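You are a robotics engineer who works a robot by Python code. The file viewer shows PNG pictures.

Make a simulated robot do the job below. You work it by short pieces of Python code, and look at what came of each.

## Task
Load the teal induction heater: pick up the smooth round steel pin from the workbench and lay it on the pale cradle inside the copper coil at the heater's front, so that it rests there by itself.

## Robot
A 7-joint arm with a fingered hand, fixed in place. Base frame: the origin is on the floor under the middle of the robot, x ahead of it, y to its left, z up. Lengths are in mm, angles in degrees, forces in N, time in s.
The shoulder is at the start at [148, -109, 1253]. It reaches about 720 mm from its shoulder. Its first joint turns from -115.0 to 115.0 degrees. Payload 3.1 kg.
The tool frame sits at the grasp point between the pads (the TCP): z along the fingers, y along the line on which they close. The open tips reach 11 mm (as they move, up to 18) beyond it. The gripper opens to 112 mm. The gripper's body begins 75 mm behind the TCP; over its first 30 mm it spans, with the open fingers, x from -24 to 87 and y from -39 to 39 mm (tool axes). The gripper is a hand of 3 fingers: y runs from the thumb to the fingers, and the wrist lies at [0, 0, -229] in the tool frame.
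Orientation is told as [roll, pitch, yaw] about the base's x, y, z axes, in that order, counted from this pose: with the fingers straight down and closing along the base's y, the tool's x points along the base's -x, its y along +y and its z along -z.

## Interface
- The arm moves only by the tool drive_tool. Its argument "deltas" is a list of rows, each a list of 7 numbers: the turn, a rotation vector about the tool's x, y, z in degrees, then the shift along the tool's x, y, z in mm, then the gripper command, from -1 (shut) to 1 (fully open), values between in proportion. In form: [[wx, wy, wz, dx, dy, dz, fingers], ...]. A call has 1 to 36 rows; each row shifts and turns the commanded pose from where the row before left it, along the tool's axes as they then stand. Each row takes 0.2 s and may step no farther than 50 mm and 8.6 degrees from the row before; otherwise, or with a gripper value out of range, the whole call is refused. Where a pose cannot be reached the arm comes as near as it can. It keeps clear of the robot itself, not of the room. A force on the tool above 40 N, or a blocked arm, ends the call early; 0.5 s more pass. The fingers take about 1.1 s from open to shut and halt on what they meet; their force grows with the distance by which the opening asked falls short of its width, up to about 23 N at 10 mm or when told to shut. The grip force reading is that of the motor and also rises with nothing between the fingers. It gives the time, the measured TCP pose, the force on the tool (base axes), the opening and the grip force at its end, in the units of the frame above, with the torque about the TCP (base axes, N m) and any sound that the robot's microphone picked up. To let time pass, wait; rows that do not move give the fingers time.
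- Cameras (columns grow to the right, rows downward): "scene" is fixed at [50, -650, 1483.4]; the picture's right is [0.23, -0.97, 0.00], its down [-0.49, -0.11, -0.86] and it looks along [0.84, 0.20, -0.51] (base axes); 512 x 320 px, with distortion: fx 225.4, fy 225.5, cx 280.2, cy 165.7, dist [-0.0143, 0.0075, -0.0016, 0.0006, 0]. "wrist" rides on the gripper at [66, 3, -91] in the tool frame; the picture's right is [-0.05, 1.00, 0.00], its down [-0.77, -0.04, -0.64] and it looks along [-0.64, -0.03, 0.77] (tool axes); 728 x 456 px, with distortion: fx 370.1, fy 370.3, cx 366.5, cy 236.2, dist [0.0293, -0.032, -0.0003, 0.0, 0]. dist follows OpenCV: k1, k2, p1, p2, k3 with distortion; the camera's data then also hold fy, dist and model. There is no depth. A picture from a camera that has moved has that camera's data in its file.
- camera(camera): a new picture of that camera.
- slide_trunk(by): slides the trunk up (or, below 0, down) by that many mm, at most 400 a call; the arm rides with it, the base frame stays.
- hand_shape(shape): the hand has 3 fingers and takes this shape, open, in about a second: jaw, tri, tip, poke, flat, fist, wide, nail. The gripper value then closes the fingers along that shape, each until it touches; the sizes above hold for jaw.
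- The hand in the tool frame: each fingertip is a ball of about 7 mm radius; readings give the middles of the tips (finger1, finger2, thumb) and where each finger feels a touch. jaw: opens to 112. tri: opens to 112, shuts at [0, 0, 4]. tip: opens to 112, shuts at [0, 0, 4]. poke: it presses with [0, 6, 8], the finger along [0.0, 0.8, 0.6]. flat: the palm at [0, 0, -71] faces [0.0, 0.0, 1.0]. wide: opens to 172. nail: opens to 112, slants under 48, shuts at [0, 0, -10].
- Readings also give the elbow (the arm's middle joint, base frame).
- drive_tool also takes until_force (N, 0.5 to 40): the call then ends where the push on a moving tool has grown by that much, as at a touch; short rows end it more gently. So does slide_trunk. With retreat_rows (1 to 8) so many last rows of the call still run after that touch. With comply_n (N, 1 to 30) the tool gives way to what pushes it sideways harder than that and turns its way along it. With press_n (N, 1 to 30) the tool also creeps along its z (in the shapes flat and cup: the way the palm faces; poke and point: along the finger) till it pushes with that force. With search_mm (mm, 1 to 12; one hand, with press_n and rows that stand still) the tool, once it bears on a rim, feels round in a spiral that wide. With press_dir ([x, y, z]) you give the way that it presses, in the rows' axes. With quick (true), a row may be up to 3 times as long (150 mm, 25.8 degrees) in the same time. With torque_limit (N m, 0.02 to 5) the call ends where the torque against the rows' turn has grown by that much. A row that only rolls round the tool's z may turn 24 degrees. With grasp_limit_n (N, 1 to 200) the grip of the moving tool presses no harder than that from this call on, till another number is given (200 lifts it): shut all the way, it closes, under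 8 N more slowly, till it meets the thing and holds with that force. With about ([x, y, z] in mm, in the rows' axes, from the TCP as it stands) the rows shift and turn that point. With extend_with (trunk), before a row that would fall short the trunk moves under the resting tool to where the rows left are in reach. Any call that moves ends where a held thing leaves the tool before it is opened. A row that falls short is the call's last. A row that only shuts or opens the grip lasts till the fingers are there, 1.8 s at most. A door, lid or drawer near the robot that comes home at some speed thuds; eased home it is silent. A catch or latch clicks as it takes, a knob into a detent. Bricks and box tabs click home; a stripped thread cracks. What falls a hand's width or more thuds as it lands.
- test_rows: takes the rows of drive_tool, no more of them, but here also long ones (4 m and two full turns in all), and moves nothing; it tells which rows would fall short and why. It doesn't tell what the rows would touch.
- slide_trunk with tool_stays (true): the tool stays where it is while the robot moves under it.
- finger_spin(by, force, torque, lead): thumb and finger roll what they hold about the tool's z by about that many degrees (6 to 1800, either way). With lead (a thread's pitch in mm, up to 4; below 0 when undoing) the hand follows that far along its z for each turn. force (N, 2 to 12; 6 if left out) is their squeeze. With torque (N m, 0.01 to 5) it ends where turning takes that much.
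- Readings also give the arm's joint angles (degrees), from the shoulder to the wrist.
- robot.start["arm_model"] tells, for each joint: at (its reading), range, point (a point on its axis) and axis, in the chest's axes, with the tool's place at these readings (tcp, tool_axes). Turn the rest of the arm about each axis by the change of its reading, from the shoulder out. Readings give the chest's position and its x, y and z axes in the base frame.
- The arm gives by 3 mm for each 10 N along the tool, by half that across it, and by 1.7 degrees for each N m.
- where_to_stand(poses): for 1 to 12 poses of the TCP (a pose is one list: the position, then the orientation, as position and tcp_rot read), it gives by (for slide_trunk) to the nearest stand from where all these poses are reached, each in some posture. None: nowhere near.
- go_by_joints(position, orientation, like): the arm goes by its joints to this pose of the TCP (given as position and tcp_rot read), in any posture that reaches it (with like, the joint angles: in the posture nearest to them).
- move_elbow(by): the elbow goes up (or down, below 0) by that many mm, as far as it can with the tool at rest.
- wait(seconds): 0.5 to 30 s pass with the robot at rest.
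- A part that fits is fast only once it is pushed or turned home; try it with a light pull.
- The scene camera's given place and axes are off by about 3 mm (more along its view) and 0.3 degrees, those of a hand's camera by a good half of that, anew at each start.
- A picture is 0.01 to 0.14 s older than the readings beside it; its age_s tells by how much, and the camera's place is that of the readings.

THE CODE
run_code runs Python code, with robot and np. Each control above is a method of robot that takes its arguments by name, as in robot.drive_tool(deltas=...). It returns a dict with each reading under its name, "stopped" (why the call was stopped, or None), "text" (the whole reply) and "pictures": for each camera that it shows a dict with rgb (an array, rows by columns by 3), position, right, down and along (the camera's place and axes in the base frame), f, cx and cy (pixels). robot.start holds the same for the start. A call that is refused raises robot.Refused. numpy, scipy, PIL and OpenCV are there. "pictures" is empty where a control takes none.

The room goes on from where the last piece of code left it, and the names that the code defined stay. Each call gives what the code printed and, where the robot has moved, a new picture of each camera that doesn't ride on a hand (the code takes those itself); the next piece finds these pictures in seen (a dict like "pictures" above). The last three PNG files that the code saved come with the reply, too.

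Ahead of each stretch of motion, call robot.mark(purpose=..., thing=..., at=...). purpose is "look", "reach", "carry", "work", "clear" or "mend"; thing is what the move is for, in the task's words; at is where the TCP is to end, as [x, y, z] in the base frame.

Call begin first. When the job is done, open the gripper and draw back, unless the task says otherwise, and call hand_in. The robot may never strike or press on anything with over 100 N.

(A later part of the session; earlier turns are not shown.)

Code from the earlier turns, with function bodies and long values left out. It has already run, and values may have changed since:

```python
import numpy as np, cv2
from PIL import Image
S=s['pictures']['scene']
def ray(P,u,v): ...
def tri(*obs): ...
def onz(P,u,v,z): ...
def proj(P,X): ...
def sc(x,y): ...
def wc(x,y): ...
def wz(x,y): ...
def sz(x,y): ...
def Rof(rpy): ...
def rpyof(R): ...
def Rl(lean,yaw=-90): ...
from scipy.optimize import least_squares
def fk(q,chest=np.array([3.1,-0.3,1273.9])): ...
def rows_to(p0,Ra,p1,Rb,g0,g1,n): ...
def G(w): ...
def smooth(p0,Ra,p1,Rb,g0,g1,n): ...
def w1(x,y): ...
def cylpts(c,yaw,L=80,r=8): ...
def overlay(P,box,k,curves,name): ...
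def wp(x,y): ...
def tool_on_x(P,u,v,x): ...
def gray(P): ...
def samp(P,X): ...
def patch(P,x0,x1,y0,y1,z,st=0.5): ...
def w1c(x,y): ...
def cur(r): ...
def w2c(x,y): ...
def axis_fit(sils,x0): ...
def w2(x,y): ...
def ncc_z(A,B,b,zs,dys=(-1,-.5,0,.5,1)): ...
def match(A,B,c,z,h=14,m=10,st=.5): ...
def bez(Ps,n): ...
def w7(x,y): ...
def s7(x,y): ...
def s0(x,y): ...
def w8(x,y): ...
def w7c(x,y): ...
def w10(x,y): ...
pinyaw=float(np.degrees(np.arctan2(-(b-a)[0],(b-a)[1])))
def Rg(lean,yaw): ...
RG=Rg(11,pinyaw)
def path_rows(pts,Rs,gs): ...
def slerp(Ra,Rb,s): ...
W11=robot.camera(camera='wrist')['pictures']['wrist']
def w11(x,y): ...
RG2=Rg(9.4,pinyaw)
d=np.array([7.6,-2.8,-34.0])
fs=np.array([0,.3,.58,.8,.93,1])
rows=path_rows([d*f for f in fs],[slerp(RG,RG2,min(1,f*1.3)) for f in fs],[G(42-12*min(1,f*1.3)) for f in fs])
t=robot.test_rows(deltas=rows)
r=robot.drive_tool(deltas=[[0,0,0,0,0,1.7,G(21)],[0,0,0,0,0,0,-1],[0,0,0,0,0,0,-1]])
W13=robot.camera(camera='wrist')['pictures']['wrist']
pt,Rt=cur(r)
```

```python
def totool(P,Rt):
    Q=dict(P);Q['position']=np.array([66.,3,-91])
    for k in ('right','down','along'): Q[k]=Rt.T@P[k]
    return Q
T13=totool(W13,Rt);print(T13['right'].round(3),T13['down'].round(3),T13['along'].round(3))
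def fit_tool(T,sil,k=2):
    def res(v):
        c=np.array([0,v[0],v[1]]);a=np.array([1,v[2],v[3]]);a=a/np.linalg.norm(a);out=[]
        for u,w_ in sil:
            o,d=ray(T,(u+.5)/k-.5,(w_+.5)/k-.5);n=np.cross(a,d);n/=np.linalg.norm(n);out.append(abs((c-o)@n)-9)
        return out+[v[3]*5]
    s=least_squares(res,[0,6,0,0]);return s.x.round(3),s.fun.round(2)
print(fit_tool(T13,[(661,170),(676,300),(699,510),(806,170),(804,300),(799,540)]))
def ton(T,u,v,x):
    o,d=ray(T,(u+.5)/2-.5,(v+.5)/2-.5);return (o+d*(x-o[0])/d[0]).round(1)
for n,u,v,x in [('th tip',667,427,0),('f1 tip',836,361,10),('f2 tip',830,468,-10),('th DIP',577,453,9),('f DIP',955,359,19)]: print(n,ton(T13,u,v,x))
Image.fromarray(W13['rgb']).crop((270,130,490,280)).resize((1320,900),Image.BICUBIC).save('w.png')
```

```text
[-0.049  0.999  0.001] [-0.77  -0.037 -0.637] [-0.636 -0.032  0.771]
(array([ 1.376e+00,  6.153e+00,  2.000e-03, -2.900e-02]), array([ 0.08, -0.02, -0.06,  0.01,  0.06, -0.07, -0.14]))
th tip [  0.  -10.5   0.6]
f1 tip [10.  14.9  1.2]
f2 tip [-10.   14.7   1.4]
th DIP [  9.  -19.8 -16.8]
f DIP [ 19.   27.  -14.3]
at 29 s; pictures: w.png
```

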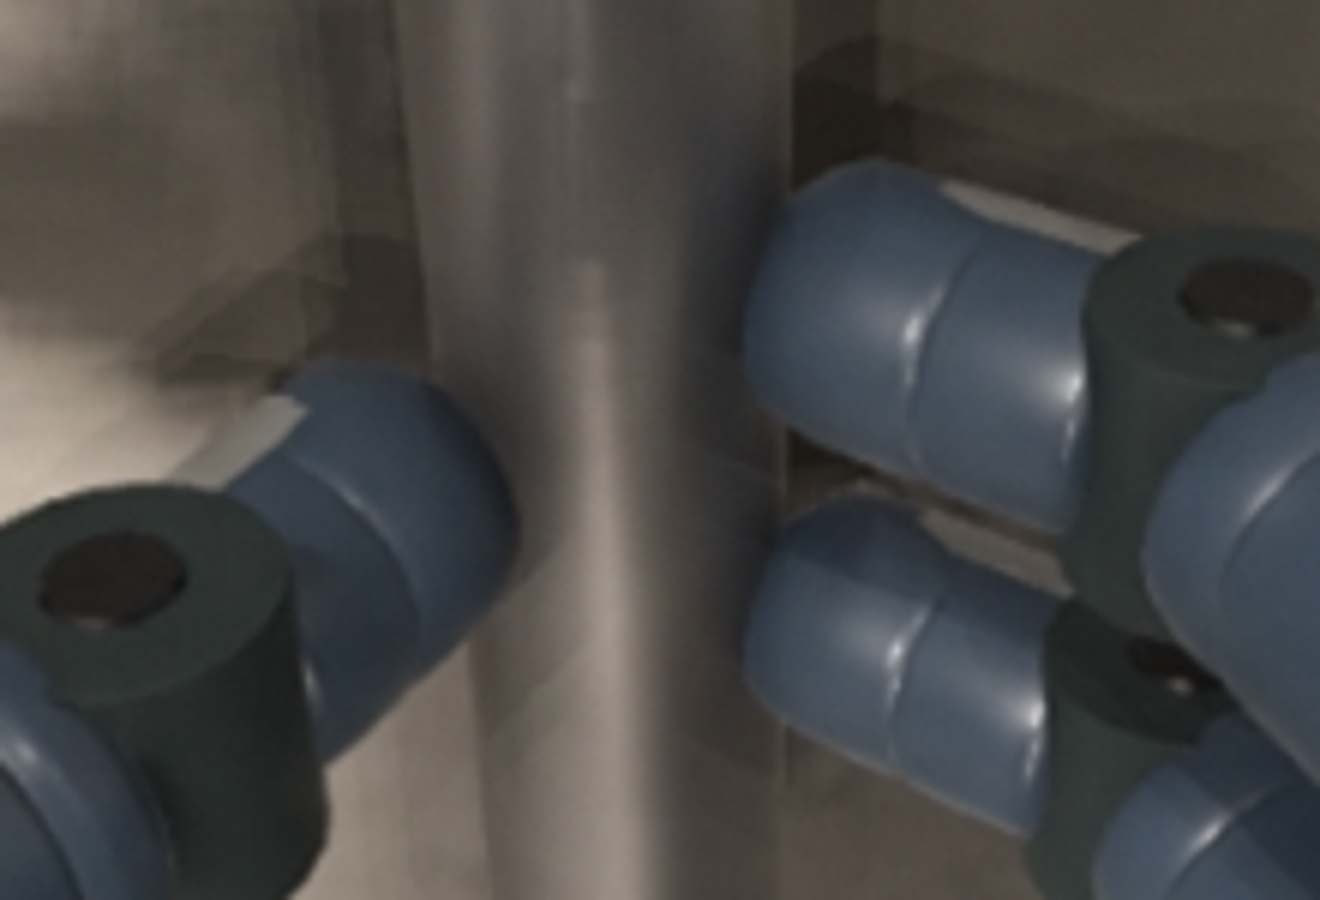

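```python
robot.mark(purpose='mend',thing='steel pin',at=[645.3,-259.8,913])
r=robot.drive_tool(deltas=[[0,0,0,0,0,0,G(24)],[0,0,0,0,0.3,1.7,G(24)],[0,0,0,0,0.3,1.6,G(24)],[0,0,0,0,0,0,G(24)],[0,0,0,0,0,0,G(24)]]);print(r['text'])
W14=robot.camera(camera='wrist')['pictures']['wrist']
pt,Rt=cur(r);print('cam-based tcp',W14['position']-Rt@np.array([66,3,-91]))
Image.fromarray(W14['rgb']).resize((1456,912),Image.BICUBIC).save('w.png')
```

```text
time: 30.7
position: [646.6, -259.2, 913.5]
tcp_rot: [9.2, -0.1, -96.2]
ft_force: [-0.3, 0.0, 2.5]
mean force: [-0.44, -0.56, 2.42]
moment: [0.01, -0.03, 0.0]
opening: 24.8
grip_force: 0.1
shape: jaw
fingertips: [[10.0, 15.8, 3.1], [-10.0, 15.8, 3.3], [-0.3, -14.3, -0.3]]
touch: [[9.5, 9.4, 3.5], [-10.6, 11.0, 3.1], [-0.3, -11.4, 4.5]]
joint angles: [21.0, 5.1, 81.7, 25.7, 3.3, 63.8, -21.2]
elbow: [403.2, -156.5, 1176.3]
joints allow a turn about the tool's z of: [190.0, -150.0]
trunk travel left (down, up): [-752.0, 238.0]
chest position: [2.7, 0.8, 1175.3]
chest axes: [[1.0, 0.0, -0.0018], [0.0, 1.0, 0.0002], [0.0018, -0.0002, 1.0]]
cam-based tcp [ 645.77503258 -259.3220334   912.50628554]
at 31 s; pictures: scene, w.png
```

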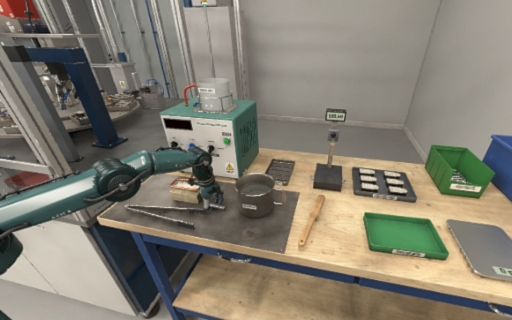

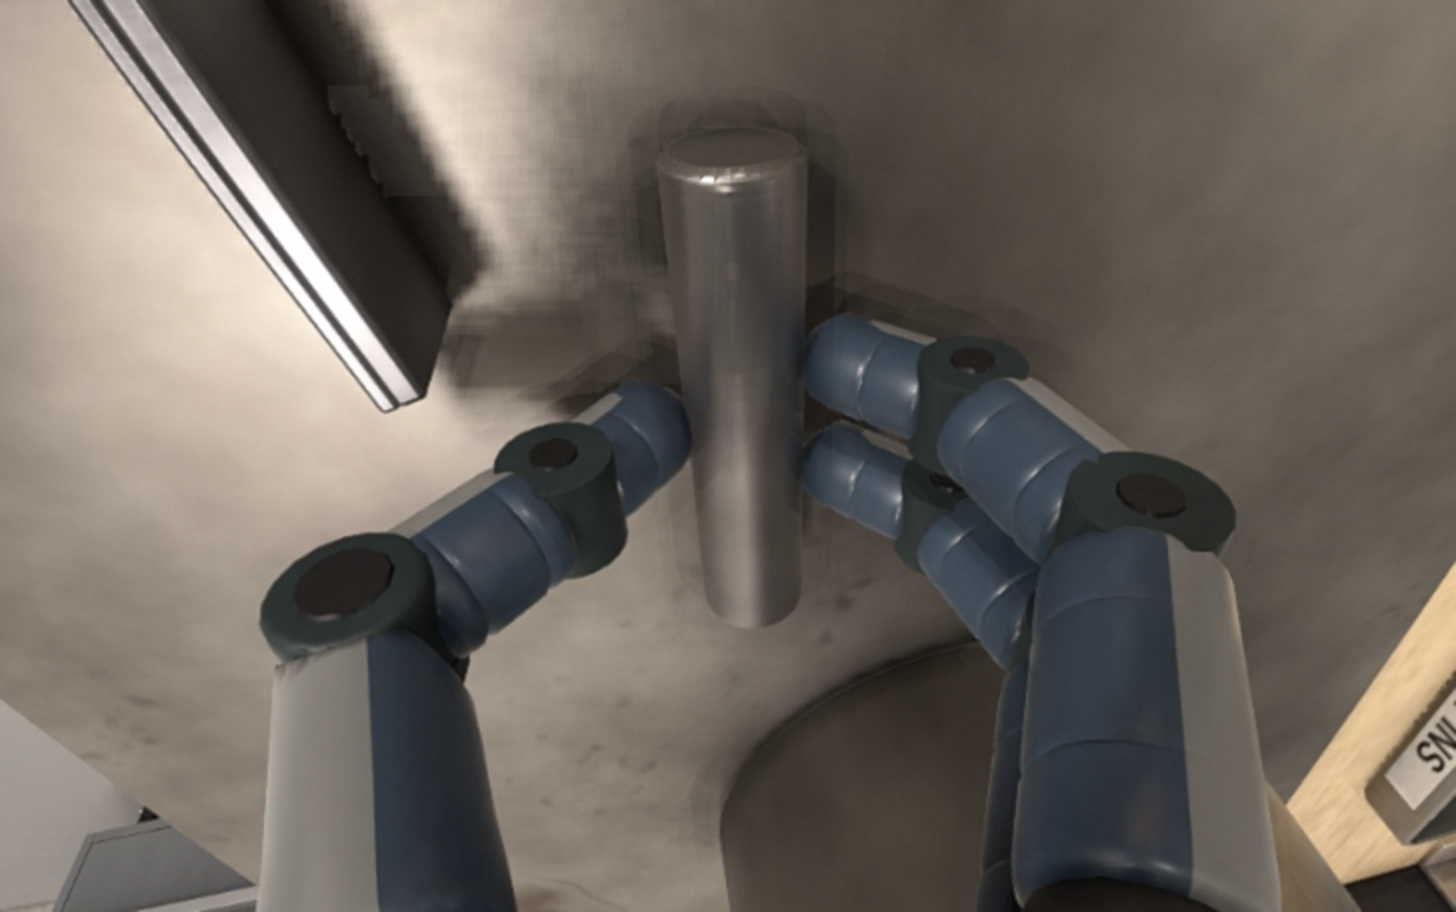

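```python
T14=totool(W14,Rt)
print(fit_tool(T14,[(660,185),(675,300),(698,520),(808,185),(805,300),(801,560)]))
for n,u,v,x in [('th tip',646,428,0),('f1 tip',851,361,10),('f2 tip',843,466,-10)]: print(n,ton(T14,u,v,x))
def circ(c,rad,nrm):
    nrm=np.array(nrm,float);nrm/=np.linalg.norm(nrm);a=np.cross(nrm,[0,1,0]);a/=np.linalg.norm(a);b=np.cross(nrm,a);th=np.linspace(0,2*np.pi,50)
    return np.array(c)+rad*(np.outer(np.cos(th),a)+np.outer(np.sin(th),b))
overlay(T14,(270,130,490,280),6,[circ(f,7,np.array(f)-T14['position']) for f in r['fingertips']],'w.png')
```

```text
(array([ 1.386e+00,  3.188e+00,  1.000e-03, -1.500e-02]), array([ 0.14, -0.15,  0.01,  0.07, -0.06, -0.02, -0.08]))
th tip [  0.  -13.8   0.7]
f1 tip [10.  17.   1.3]
f2 tip [-10.   16.8   2.1]
at 31 s; pictures: w.png
```

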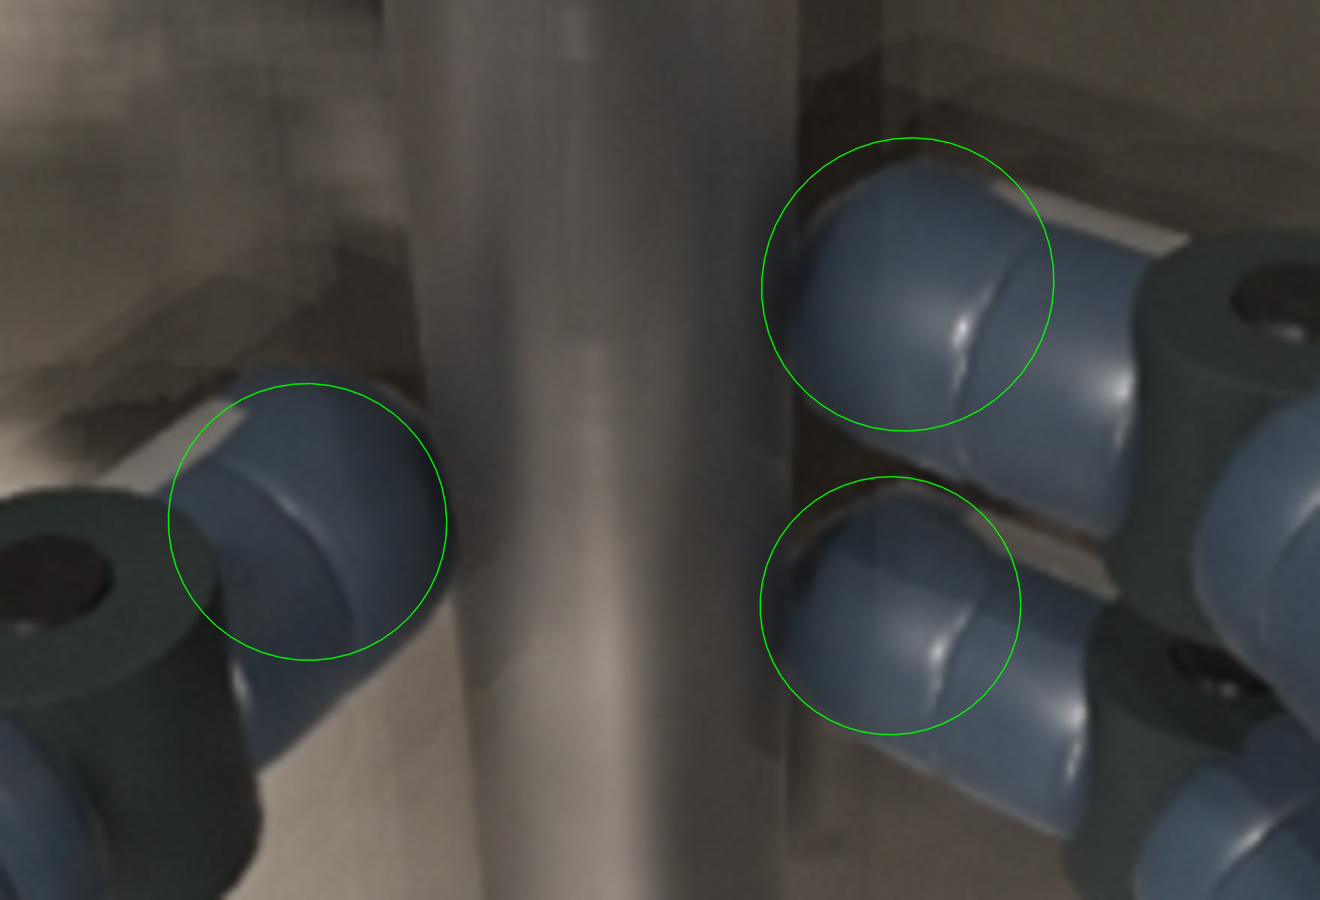

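```python
robot.mark(purpose='mend',thing='steel pin',at=[646.5,-259.5,910.8])
r=robot.drive_tool(deltas=[[0,0,0,0,0,0,G(34)],[0,0,0,0,-0.3,2.5,G(34)],[0,0,0,0,0,0,G(34)],[0,0,0,0,0,0,G(34)]]);print(r['text'])
W15=robot.camera(camera='wrist')['pictures']['wrist']
pt,Rt=cur(r);print('cam-based tcp',W15['position']-Rt@np.array([66,3,-91]))
Image.fromarray(W15['rgb']).resize((1456,912),Image.BICUBIC).save('w.png')
```

```text
time: 32.2
position: [646.1, -257.2, 915.2]
tcp_rot: [9.2, -0.3, -96.1]
ft_force: [4.5, -0.2, 12.7]
mean force: [4.29, -0.38, 13.13]
moment: [0.0, 0.21, -0.03]
opening: 33.9
grip_force: 0.2
shape: jaw
fingertips: [[10.2, 24.3, 4.4], [-10.3, 23.9, 5.5], [0.1, -21.5, 2.9]]
touch: [-, -, [0.2, -24.5, 10.9]]
joint angles: [21.2, 4.7, 81.7, 25.1, 3.3, 64.4, -21.0]
elbow: [403.2, -156.5, 1176.3]
joints allow a turn about the tool's z of: [190.0, -150.0]
trunk travel left (down, up): [-752.0, 238.0]
chest position: [0.8, 0.6, 1174.6]
chest axes: [[1.0, 0.0, -0.0012], [0.0, 1.0, -0.0004], [0.0012, 0.0004, 1.0]]
cam-based tcp [ 646.35858858 -258.02694688  915.63776786]
at 32 s; pictures: scene, w.png
```

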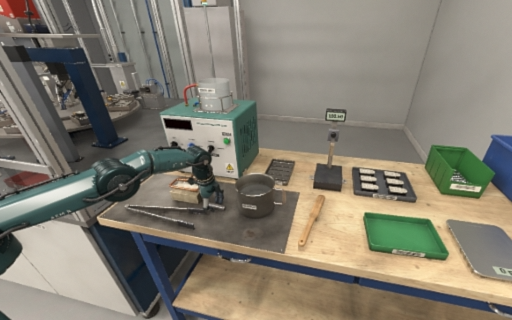

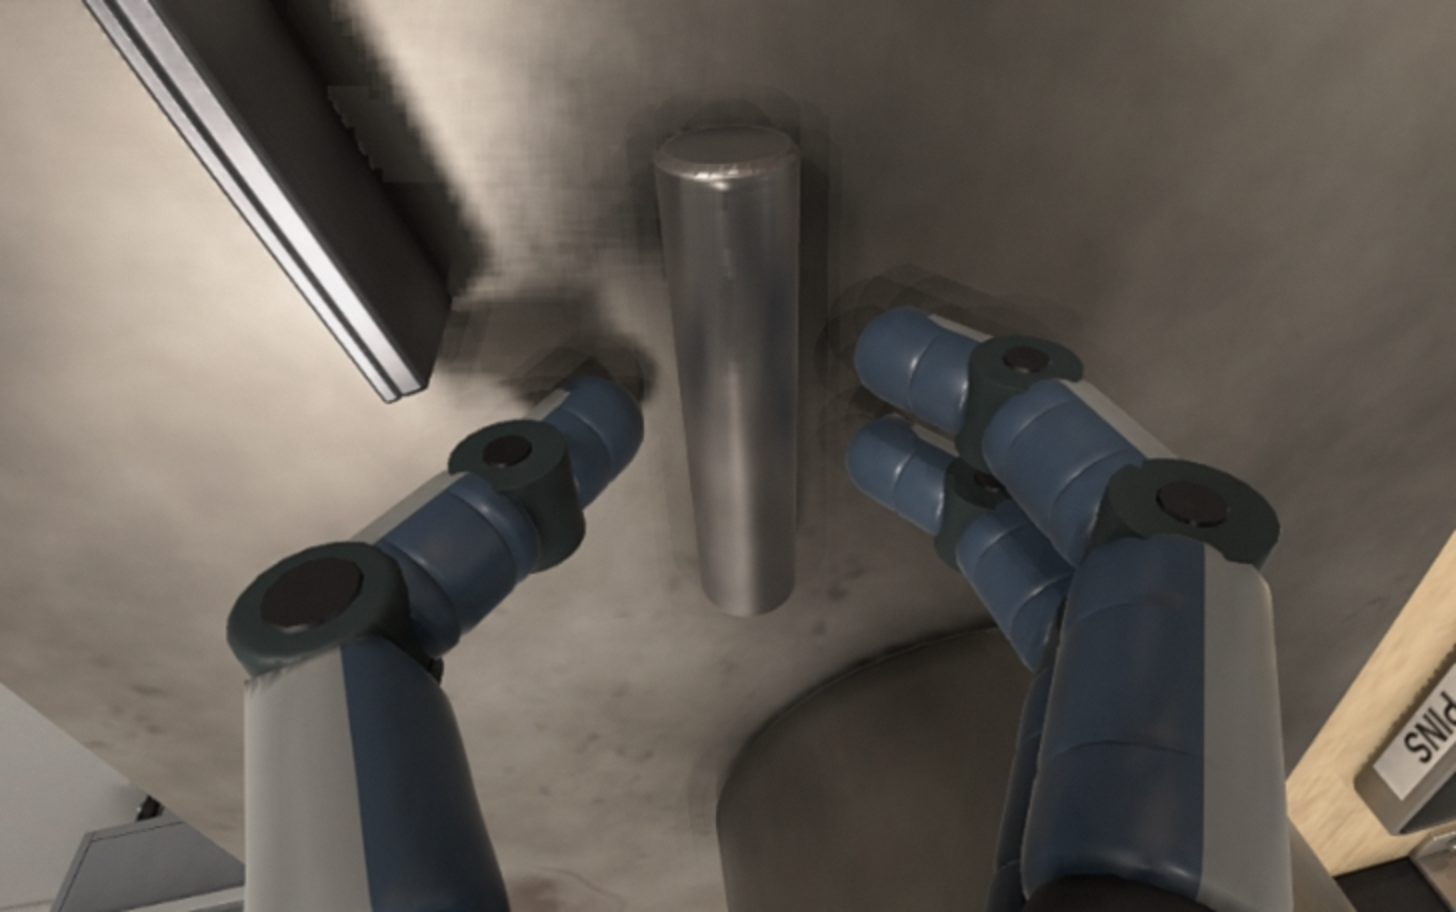

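```python
robot.mark(purpose='reach',thing='steel pin',at=[646.3,-259,912.5])
r=robot.drive_tool(deltas=[[0,0,0,0,0,-0.8,G(24)],[0,0,0,0,0,0,-1],[0,0,0,0,0,0,-1],[0,0,0,0,0,0,-1]],grasp_limit_n=14);print(r['text'])
W16=robot.camera(camera='wrist')['pictures']['wrist']
pt,Rt=cur(r);print('cam-based tcp',W16['position']-Rt@np.array([66,3,-91]))
Image.fromarray(W16['rgb']).resize((1456,912),Image.BICUBIC).save('w.png')
```

```text
time: 33.8
position: [643.8, -259.9, 911.8]
tcp_rot: [9.1, -0.2, -96.2]
ft_force: [-2.0, -0.3, 6.1]
mean force: [-1.56, 0.49, 6.45]
moment: [-0.01, 0.1, -0.01]
opening: 21.1
grip_force: 14.4
shape: jaw
fingertips: [[10.3, 15.4, 3.9], [-10.7, 14.3, 2.9], [0.2, -12.9, 1.4]]
touch: [[9.3, 9.1, 3.2], [-9.2, 10.4, 2.4], [0.1, -10.2, 4.1]]
joint angles: [21.9, 4.1, 82.8, 23.7, 3.2, 64.9, -20.9]
elbow: [404.5, -154.7, 1172.7]
joints allow a turn about the tool's z of: [190.0, -150.0]
trunk travel left (down, up): [-752.0, 238.0]
chest position: [0.3, 0.4, 1174.5]
chest axes: [[1.0, 0.0, -0.0008], [0.0, 1.0, -0.0003], [0.0008, 0.0003, 1.0]]
cam-based tcp [ 644.00132033 -258.86147519  912.00180269]
at 34 s; pictures: scene, w.png
```

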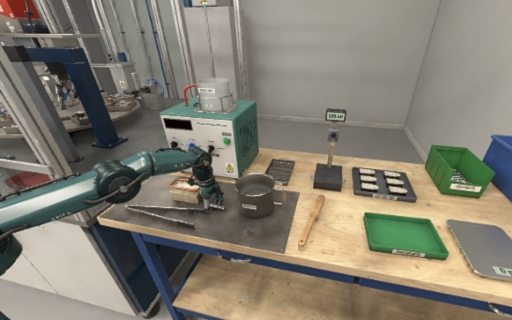

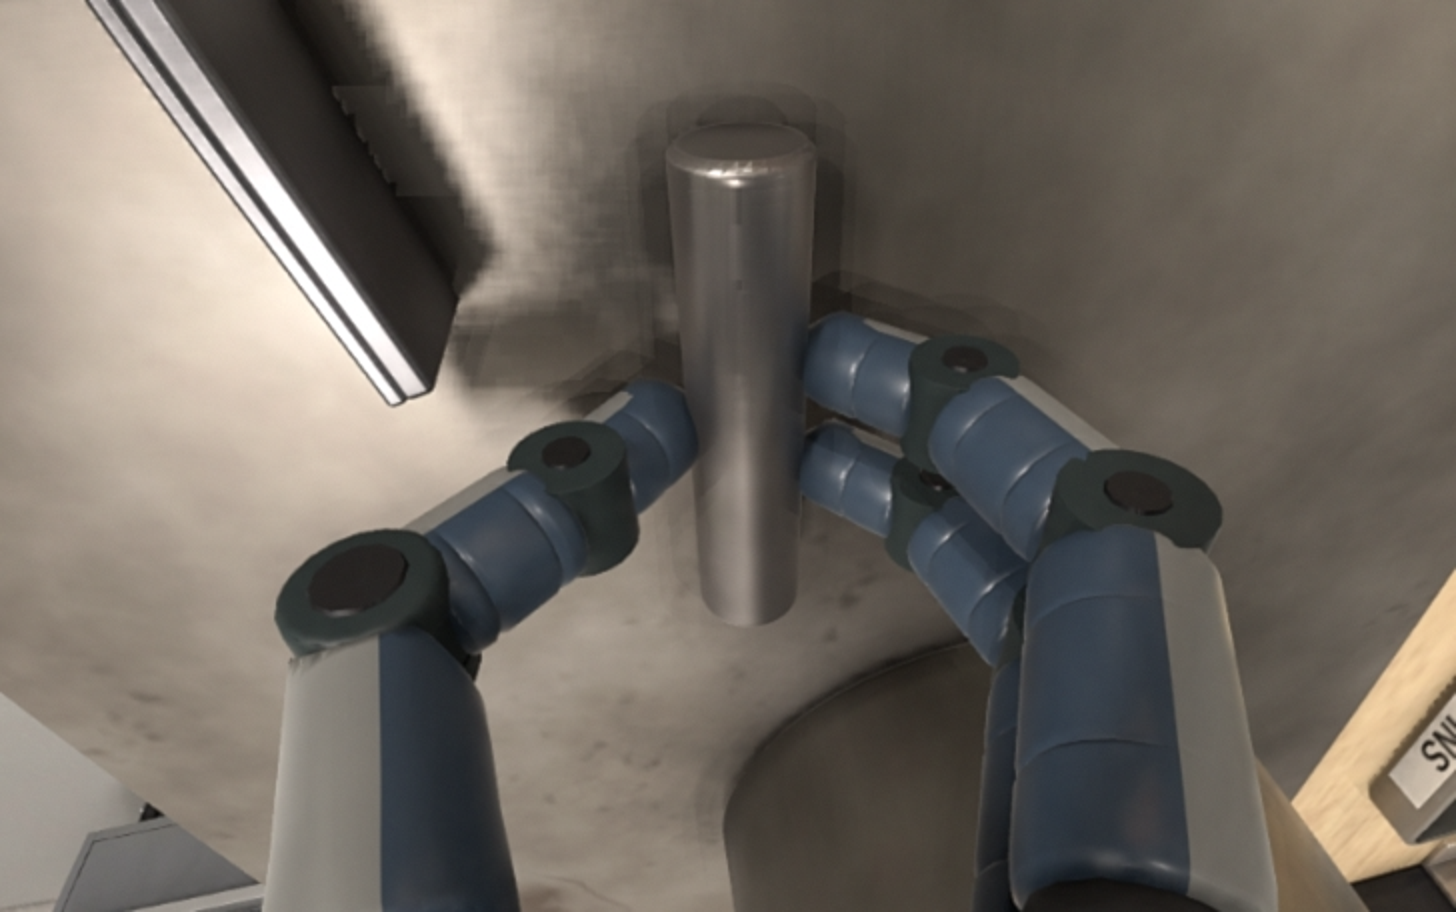

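```python
robot.mark(purpose='carry',thing='steel pin',at=[644,-259,922])
up=RG2.T@np.array([0,0,1.])
r=robot.drive_tool(deltas=[[0,0,0,*map(float,up*5),-1],[0,0,0,*map(float,up*6),-1]]);print(r['text'])
W17=robot.camera(camera='wrist')['pictures']['wrist']
r=robot.wait(seconds=1.5);print(r['text'])
W18=robot.camera(camera='wrist')['pictures']['wrist']
Image.fromarray(np.hstack([np.array(Image.fromarray(P['rgb']).crop((290,40,450,330)).resize((480,870),Image.BICUBIC)) for P in (W16,W17,W18)])).save('w.png')
```

```text
time: 34.9
position: [645.6, -259.9, 921.7]
tcp_rot: [9.1, -0.1, -96.2]
ft_force: [-0.7, 0.9, -2.0]
moment: [0.02, 0.0, -0.01]
opening: 18.2
grip_force: 14.1
shape: jaw
fingertips: [[10.3, 15.4, 3.9], [-10.5, 15.0, 3.8], [-0.2, -12.1, 1.7]]
touch: [[9.9, 9.3, 3.8], [-10.4, 9.9, 4.0], [0.5, -8.5, 3.7]]
joint angles: [20.4, 6.0, 79.5, 28.0, 3.4, 63.8, -21.5]
elbow: [403.8, -156.9, 1184.3]
joints allow a turn about the tool's z of: [190.0, -150.0]
trunk travel left (down, up): [-752.0, 238.0]
chest position: [2.5, -0.5, 1174.2]
chest axes: [[1.0, 0.0, -0.0025], [0.0, 1.0, 0.0003], [0.0025, -0.0003, 1.0]]
time: 36.4
position: [645.7, -260.1, 921.8]
tcp_rot: [9.2, -0.1, -96.2]
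ft_force: [1.7, 0.5, -2.2]
mean force: [-0.01, 0.18, -1.55]
moment: [-0.01, -0.02, -0.04]
opening: 18.2
grip_force: 14.1
shape: jaw
fingertips: [[10.3, 15.4, 3.9], [-10.5, 15.0, 3.8], [-0.2, -12.1, 1.7]]
touch: [[10.3, 10.1, 3.7], [-9.4, 10.1, 3.7], [0.3, -7.8, 3.0]]
joint angles: [20.5, 5.9, 79.6, 27.8, 3.4, 63.9, -21.5]
elbow: [403.8, -156.9, 1184.3]
trunk travel left (down, up): [-752.0, 238.0]
chest position: [2.4, -0.5, 1174.2]
chest axes: [[1.0, 0.0, -0.0024], [0.0, 1.0, 0.0003], [0.0024, -0.0003, 1.0]]
at 36 s; pictures: scene, w.png
```

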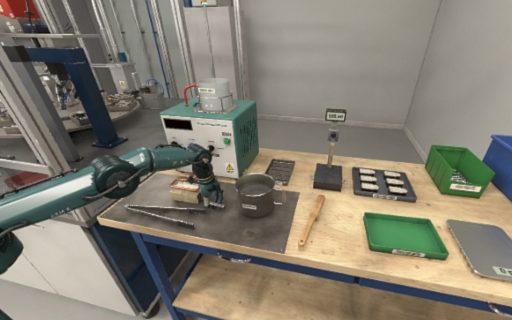

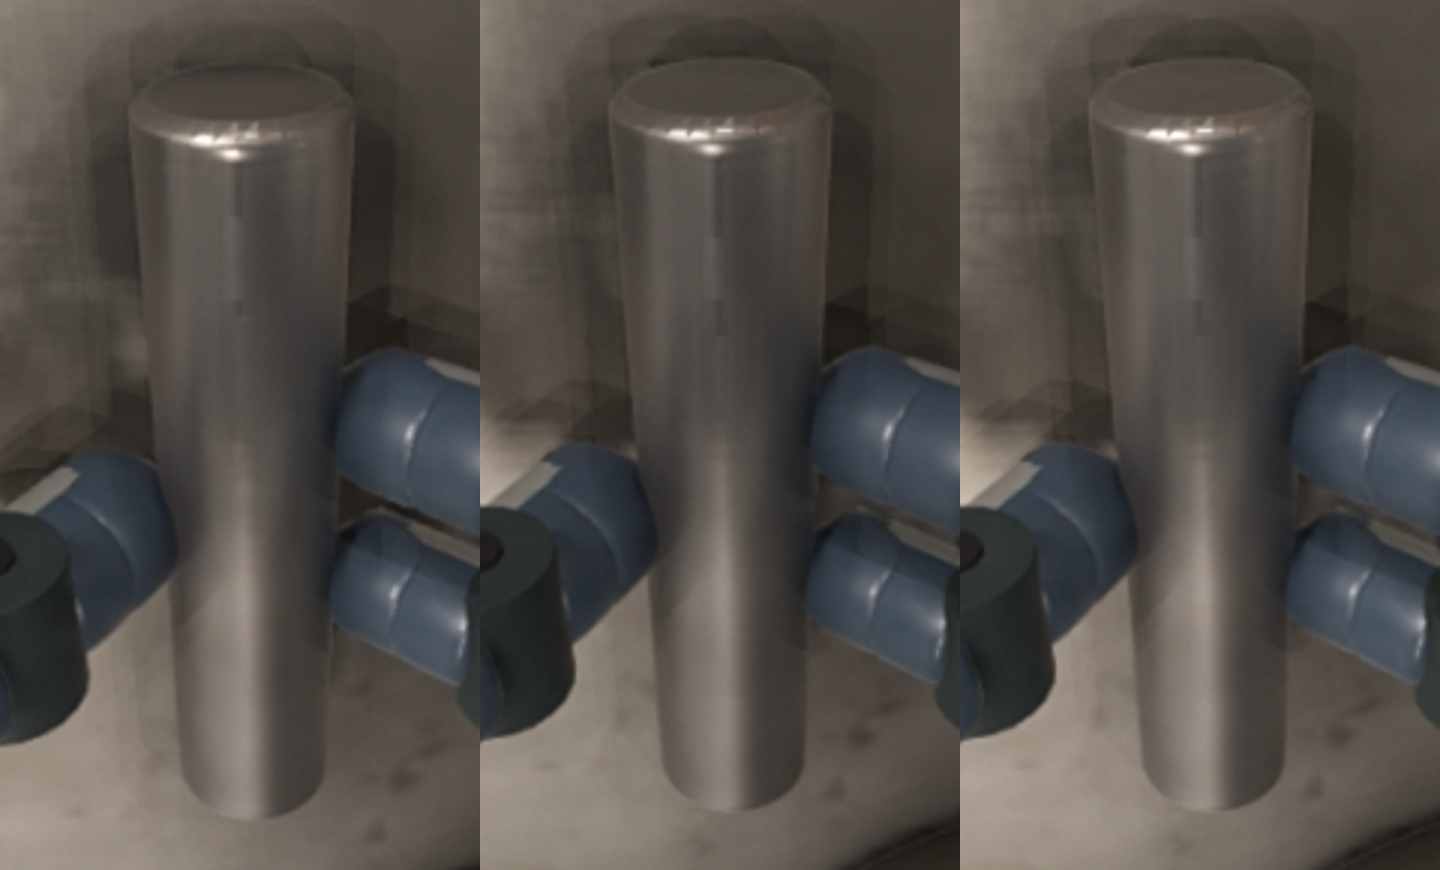

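```python
pt,Rt=cur(r);T18=totool(W18,Rt)
def w18c(x,y): return (2*(290+(x-960+.5)/3)-.5,2*(40+(y+.5)/3)-.5)
print(fit_tool(T18,[w18c(*p) for p in [(1090,125),(1104,300),(1136,680),(1313,125),(1307,300),(1288,700)]]))
print('ends',[ (lambda o,d:(o+d*(3.5-o[2])/d[2]).round(1))(*ray(T18,290+(x-960+.5)/3-.5,40+(y+.5)/3-.5)) for x,y in [(1201,92),(1213,758)]])
RP=Rg(11.3,0)
n=16
pts=bez([[645.7,-260,922],[642,-262,1020],[655,-215,1012],[688.5,-120.5,1002]],n)
Rs=[slerp(RG2,RP,min(1,max(0,(i-2)/9))) for i in range(n+1)]
rows=path_rows(pts,Rs,[-1]*(n+1))
print(pts.round(0).tolist())
t=robot.test_rows(deltas=rows+[[0,0,0,*map(float,RP.T@np.array([2,0,-17.])),-1]]*2);print(t['text'])
if 'every row' in t['text']:
    robot.mark(purpose='carry',thing='steel pin',at=[688.5,-120.5,1002])
    r=robot.drive_tool(deltas=rows);print(r['text'])
    W19=robot.camera(camera='wrist')['pictures']['wrist']
    pt,Rt=cur(r);print('cam-based tcp',W19['position']-Rt@np.array([66,3,-91]))
    coil=np.array([[662.4,-58,962.5],[662.4,-181,962.5],[717.5,-181,962.5],[717.5,-58,962.5]])
    crad=np.array([[674,-70,958.5],[674,-169,958.5],[705,-169,958.5],[705,-70,958.5]])
    overlay(W19,(0,0,728,456),2,[coil,crad],'w.png')
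```

```text
(array([ 1.868,  2.932,  0.019, -0.012]), array([-0.  ,  0.04, -0.03, -0.05,  0.1 , -0.05, -0.06]))
ends [array([39.9,  2.6,  3.5]), array([-39.3,   1. ,   3.5])]
[[646.0, -260.0, 922.0], [646.0, -260.0, 927.0], [645.0, -260.0, 935.0], [645.0, -259.0, 946.0], [645.0, -258.0, 959.0], [646.0, -254.0, 973.0], [648.0, -246.0, 988.0], [651.0, -234.0, 999.0], [656.0, -218.0, 1005.0], [661.0, -201.0, 1007.0], [666.0, -185.0, 1008.0], [672.0, -170.0, 1007.0], [676.0, -155.0, 1006.0], [681.0, -143.0, 1004.0], [684.0, -133.0, 1003.0], [687.0, -125.0, 1002.0], [688.0, -120.0, 1002.0]]
every row is in reach
fingertips at the last pose, as now bent (base frame): [[709.0, -110.0, 967.0], [708.0, -130.0, 966.0], [681.0, -120.0, 963.0]]
time: 40.6
position: [690.2, -120.1, 1002.3]
tcp_rot: [10.9, 0.0, -89.9]
ft_force: [0.1, 1.0, -1.9]
moment: [0.0, 0.0, 0.03]
opening: 18.1
grip_force: 14.1
shape: jaw
fingertips: [[9.8, 15.4, 3.8], [-10.5, 15.0, 3.8], [-0.2, -12.1, 1.7]]
touch: [[9.2, 9.9, 4.1], [-9.9, 10.4, 3.7], [0.5, -8.1, 1.8]]
joint angles: [8.5, 4.2, 64.7, 38.0, 2.7, 66.6, -13.7]
elbow: [418.9, -72.5, 1246.2]
joints allow a turn about the tool's z of: [190.0, -160.0]
trunk travel left (down, up): [-752.0, 238.0]
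chest position: [3.2, -0.4, 1174.7]
chest axes: [[1.0, 0.0, -0.0026], [0.0, 1.0, -0.0004], [0.0026, 0.0004, 1.0]]
cam-based tcp [ 688.67697912 -120.27500794 1001.57447082]
at 41 s; pictures: scene, w.png
```

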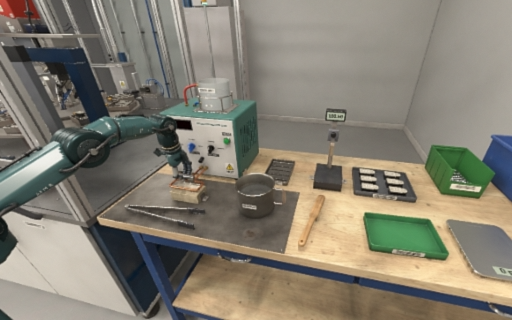

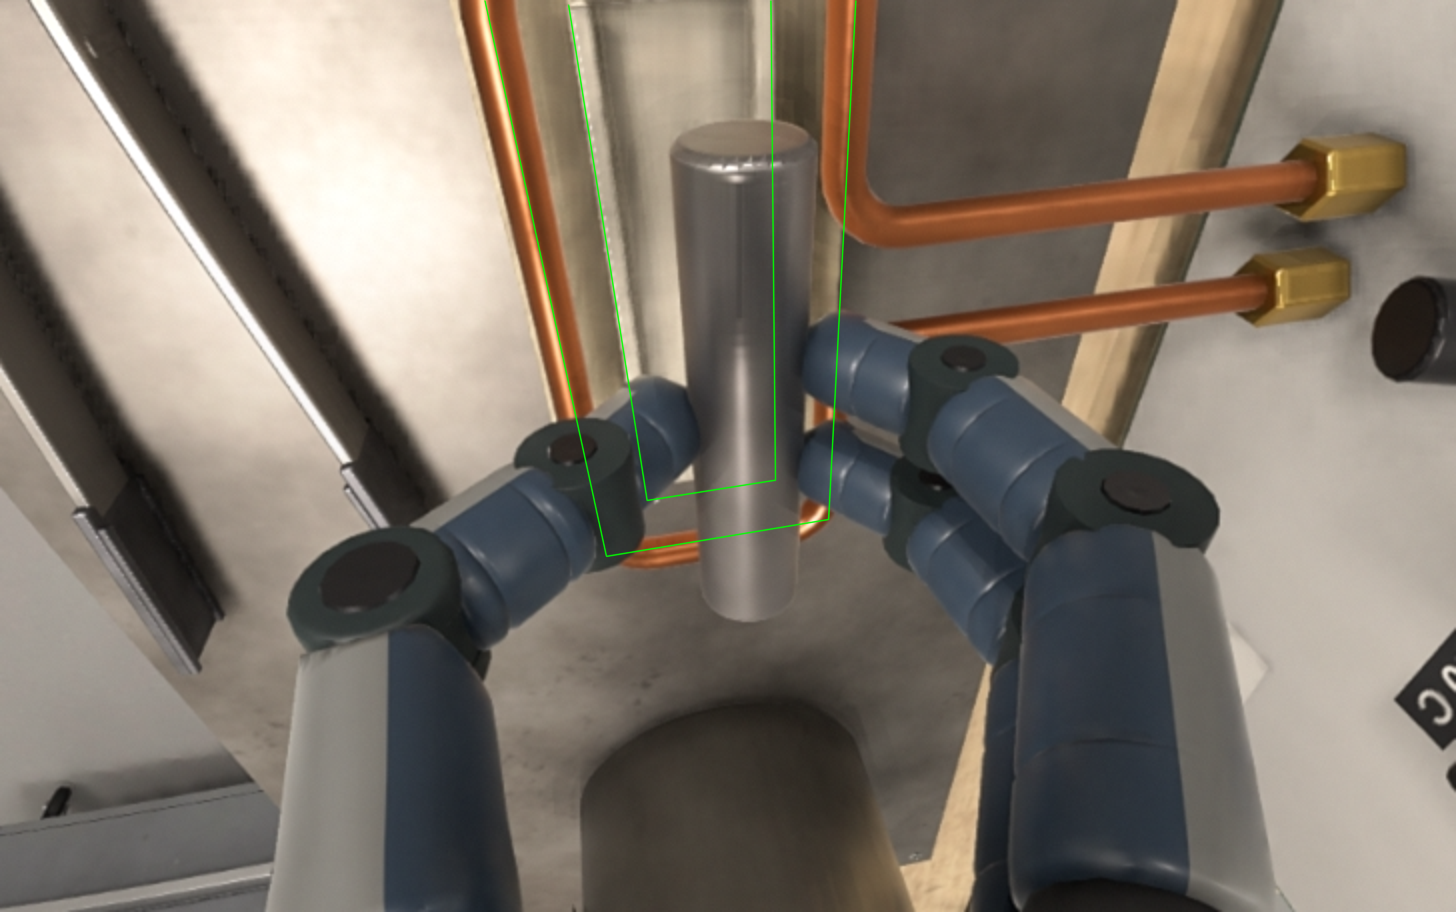

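```python
RP2=Rg(11.3,0.9)
zs=np.array([0,6,14,21,26,29,31,33,34.5,36,37.5])
pts=np.array([[0.6*min(1,z/20),0,-z] for z in zs])
rows=path_rows(pts,[slerp(RP,RP2,min(1,z/20)) for z in zs],[-1]*len(zs))
robot.mark(purpose='carry',thing='steel pin',at=[690,-120.3,966])
r=robot.drive_tool(deltas=rows,until_force=2.5);print(r['text'])
W20=robot.camera(camera='wrist')['pictures']['wrist']
pt,Rt=cur(r);print('cam-based tcp',W20['position']-Rt@np.array([66,3,-91]))
overlay(W20,(0,0,728,456),2,[coil,crad],'w.png')
```

```text
time: 43.0
position: [689.8, -120.5, 969.6]
tcp_rot: [10.7, -0.1, -89.4]
ft_force: [0.5, 0.7, -0.8]
moment: [0.0, 0.03, -0.01]
opening: 18.5
grip_force: 14.1
shape: jaw
fingertips: [[9.8, 15.4, 3.8], [-10.2, 15.1, 4.0], [0.3, -11.7, 1.0]]
touch: [[10.3, 11.2, 4.4], [-9.7, 11.7, 4.4], [-0.3, -7.0, 2.7]]
joint angles: [8.5, 4.4, 67.6, 40.2, 2.9, 61.6, -14.6]
elbow: [423.9, -70.4, 1232.9]
joints allow a turn about the tool's z of: [190.0, -160.0]
trunk travel left (down, up): [-752.0, 238.0]
chest position: [3.2, -0.3, 1174.7]
chest axes: [[1.0, 0.0, -0.0026], [0.0, 1.0, -0.0005], [0.0026, 0.0005, 1.0]]
stopped in row 8: the force on the tool changed by as much as was asked; the commanded pose now lies on the row's line, as far along as the tool got
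cam-based tcp [ 687.33983998 -121.40724896  969.24056438]
at 43 s; pictures: scene, w.png
```

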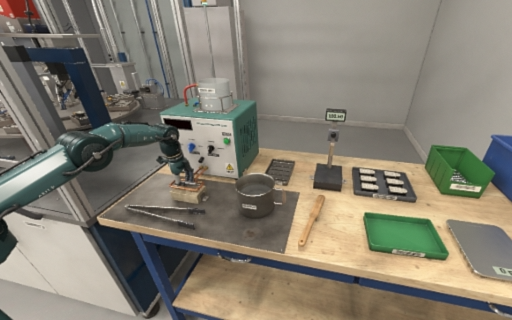

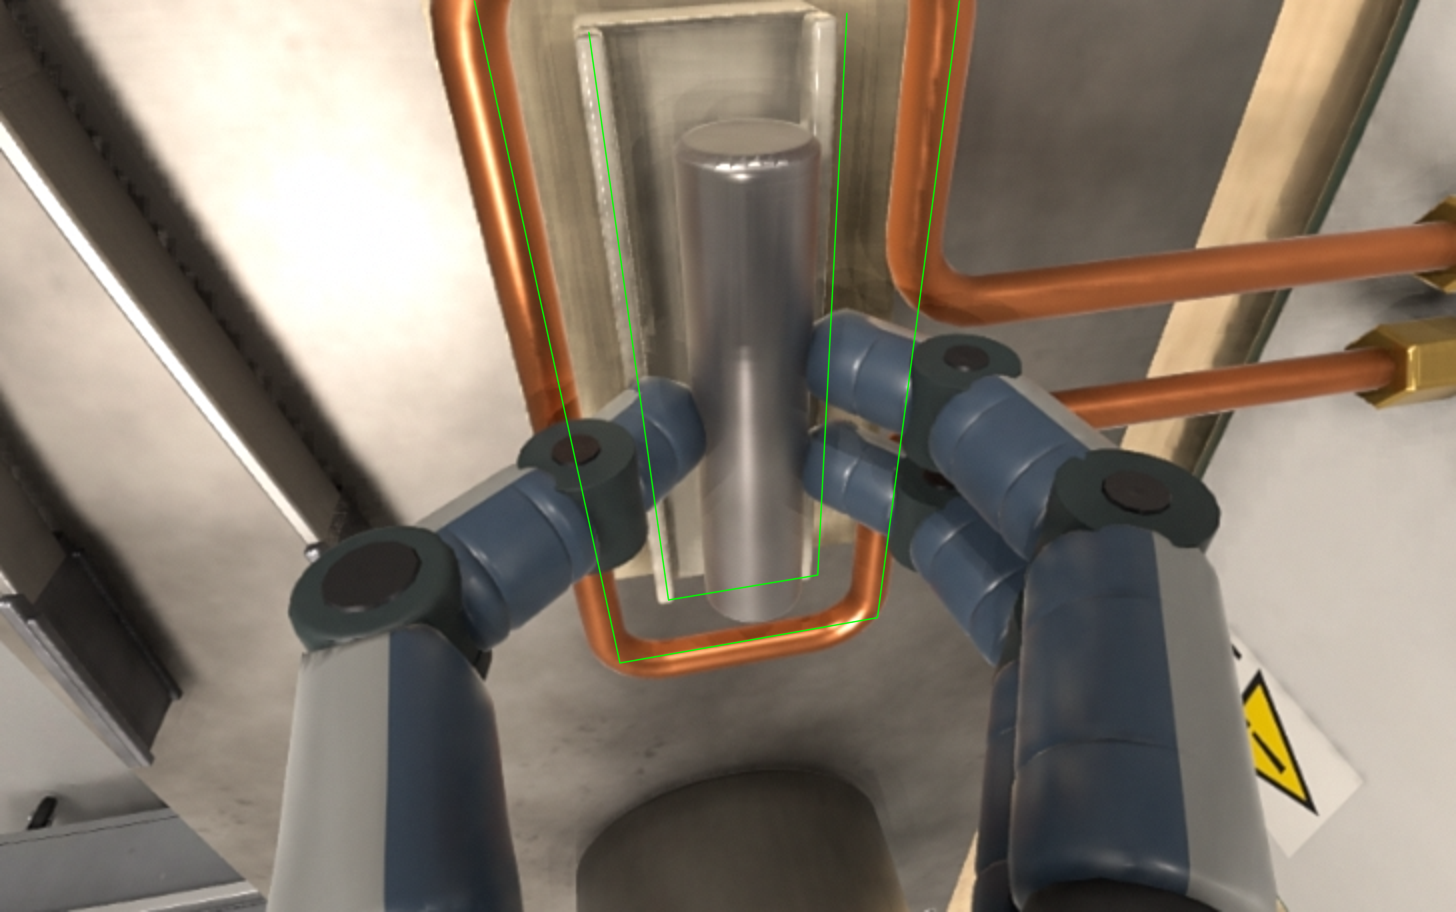

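```python
robot.mark(purpose='clear',thing='steel pin',at=[689.8,-120.5,969.6])
r=robot.drive_tool(deltas=[[0,0,0,0,0,0,G(22.5)],[0,0,0,0,0,0,G(22.5)],[0,0,0,0,0,0,G(22.5)]]);print(r['text'])
W21=robot.camera(camera='wrist')['pictures']['wrist']
Image.fromarray(W21['rgb']).resize((1456,912),Image.BICUBIC).save('w.png')
```

```text
time: 44.2
position: [690.0, -121.0, 969.5]
tcp_rot: [10.8, 0.0, -89.4]
ft_force: [0.7, -0.6, 1.9]
mean force: [0.63, 0.07, -0.31]
moment: [0.0, 0.02, 0.02]
opening: 21.6
grip_force: 0.0
shape: jaw
fingertips: [[9.6, 16.9, 3.6], [-9.4, 17.7, 3.1], [0.1, -13.0, 0.7]]
touch: [-, -, [4.1, -13.7, 8.9]]
joint angles: [8.5, 4.4, 67.6, 40.1, 2.9, 61.7, -14.6]
elbow: [423.9, -70.4, 1232.9]
joints allow a turn about the tool's z of: [190.0, -160.0]
trunk travel left (down, up): [-752.0, 238.0]
chest position: [2.8, -0.4, 1174.8]
chest axes: [[1.0, 0.0, -0.0023], [0.0, 1.0, -0.0005], [0.0023, 0.0005, 1.0]]
at 44 s; pictures: scene, w.png
```

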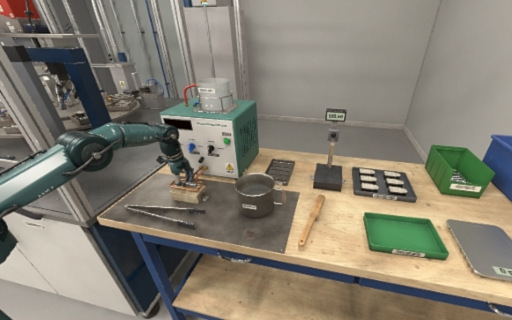

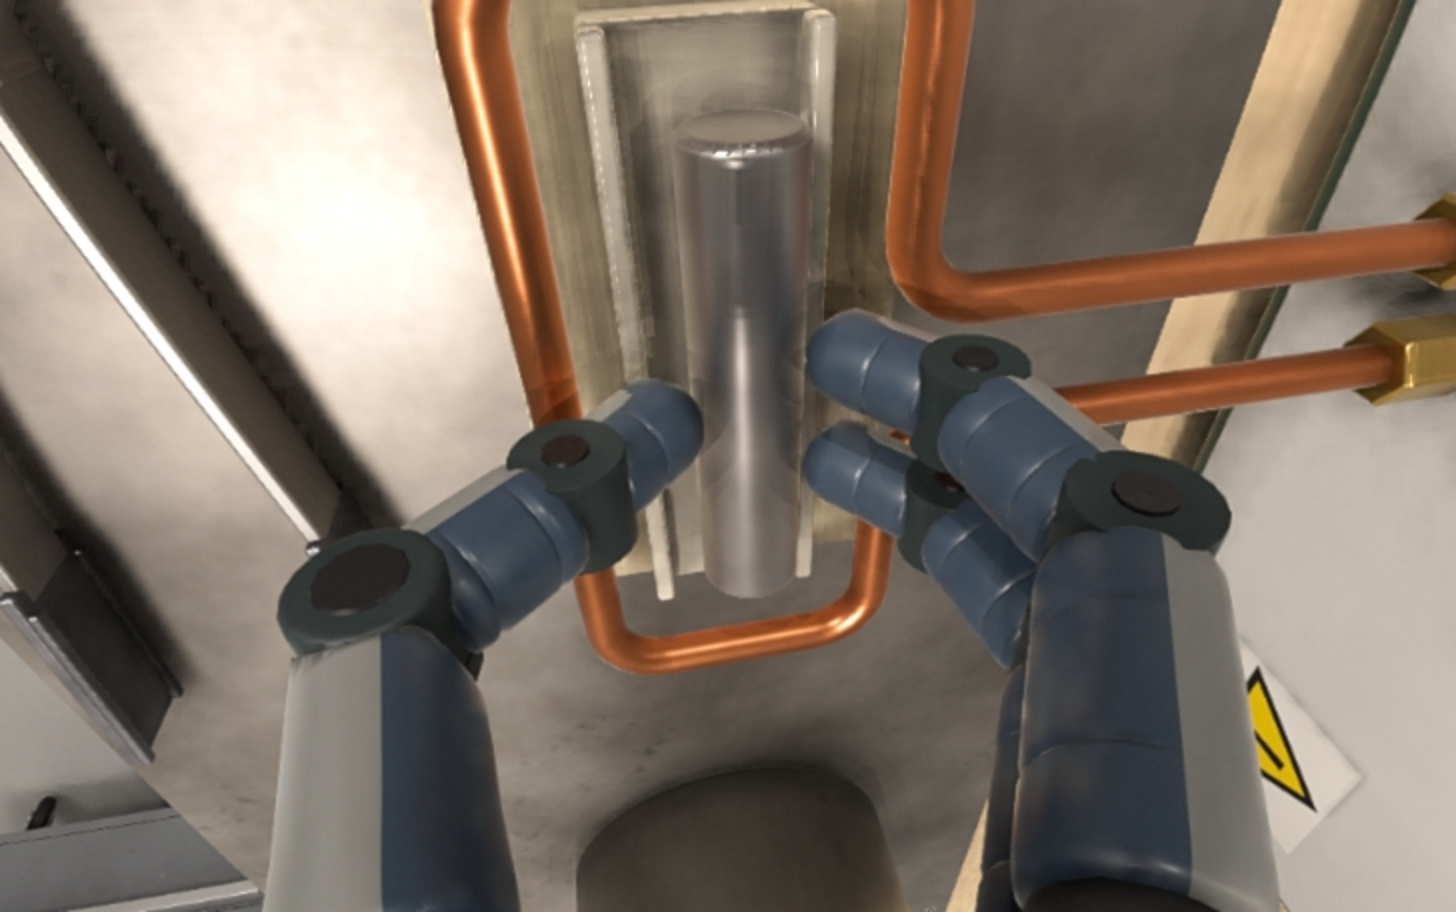

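```python
pts=np.array([[0,0,0],[0,0,5],[0,0,14],[-1,0,27],[-6,0,44],[-16,0,62],[-30,0,78],[-44,0,90],[-54,0,97],[-58,0,100]],float)
gs=[G(w) for w in (22.5,22.5,22.5,22.5,32,52,72,92,108,112)]
rows=path_rows(pts,[RP2]*len(pts),gs)
t=robot.test_rows(deltas=rows);print(t['text'])
if 'every row' in t['text']:
    robot.mark(purpose='clear',thing='steel pin',at=[632,-121,1069.5])
    r=robot.drive_tool(deltas=rows);print(r['text'])
    W22=robot.camera(camera='wrist')['pictures']['wrist'];S22=robot.camera(camera='scene')['pictures']['scene']
    Image.fromarray(W22['rgb']).resize((1456,912),Image.BICUBIC).save('w.png')
    box=(100,95,340,260)
    Image.fromarray(np.vstack([np.array(Image.fromarray(P['rgb']).crop(box).resize((960,660),Image.BICUBIC)) for P in (S,S22)])).save('s.png')
```

```text
every row is in reach
fingertips at the last pose, as now bent (base frame): [[650.0, -110.0, 1069.0], [650.0, -130.0, 1070.0], [620.0, -120.0, 1066.0]]
time: 46.6
position: [630.7, -120.8, 1070.2]
tcp_rot: [11.0, -0.1, -89.1]
ft_force: [-0.4, 0.3, -0.7]
moment: [0.02, 0.01, -0.02]
opening: 111.9
grip_force: 0.1
shape: jaw
fingertips: [[9.7, 61.7, 5.2], [-10.1, 62.0, 5.1], [-0.2, -63.7, 3.6]]
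joint angles: [6.6, 8.7, 38.9, 69.9, 3.4, 60.5, -17.6]
elbow: [367.2, -58.9, 1333.7]
joints allow a turn about the tool's z of: [190.0, -160.0]
trunk travel left (down, up): [-752.0, 238.0]
chest position: [1.9, 0.4, 1174.5]
chest axes: [[1.0, 0.0, -0.0021], [0.0, 1.0, -0.0005], [0.0021, 0.0005, 1.0]]
at 47 s; pictures: scene, w.png, s.png
```

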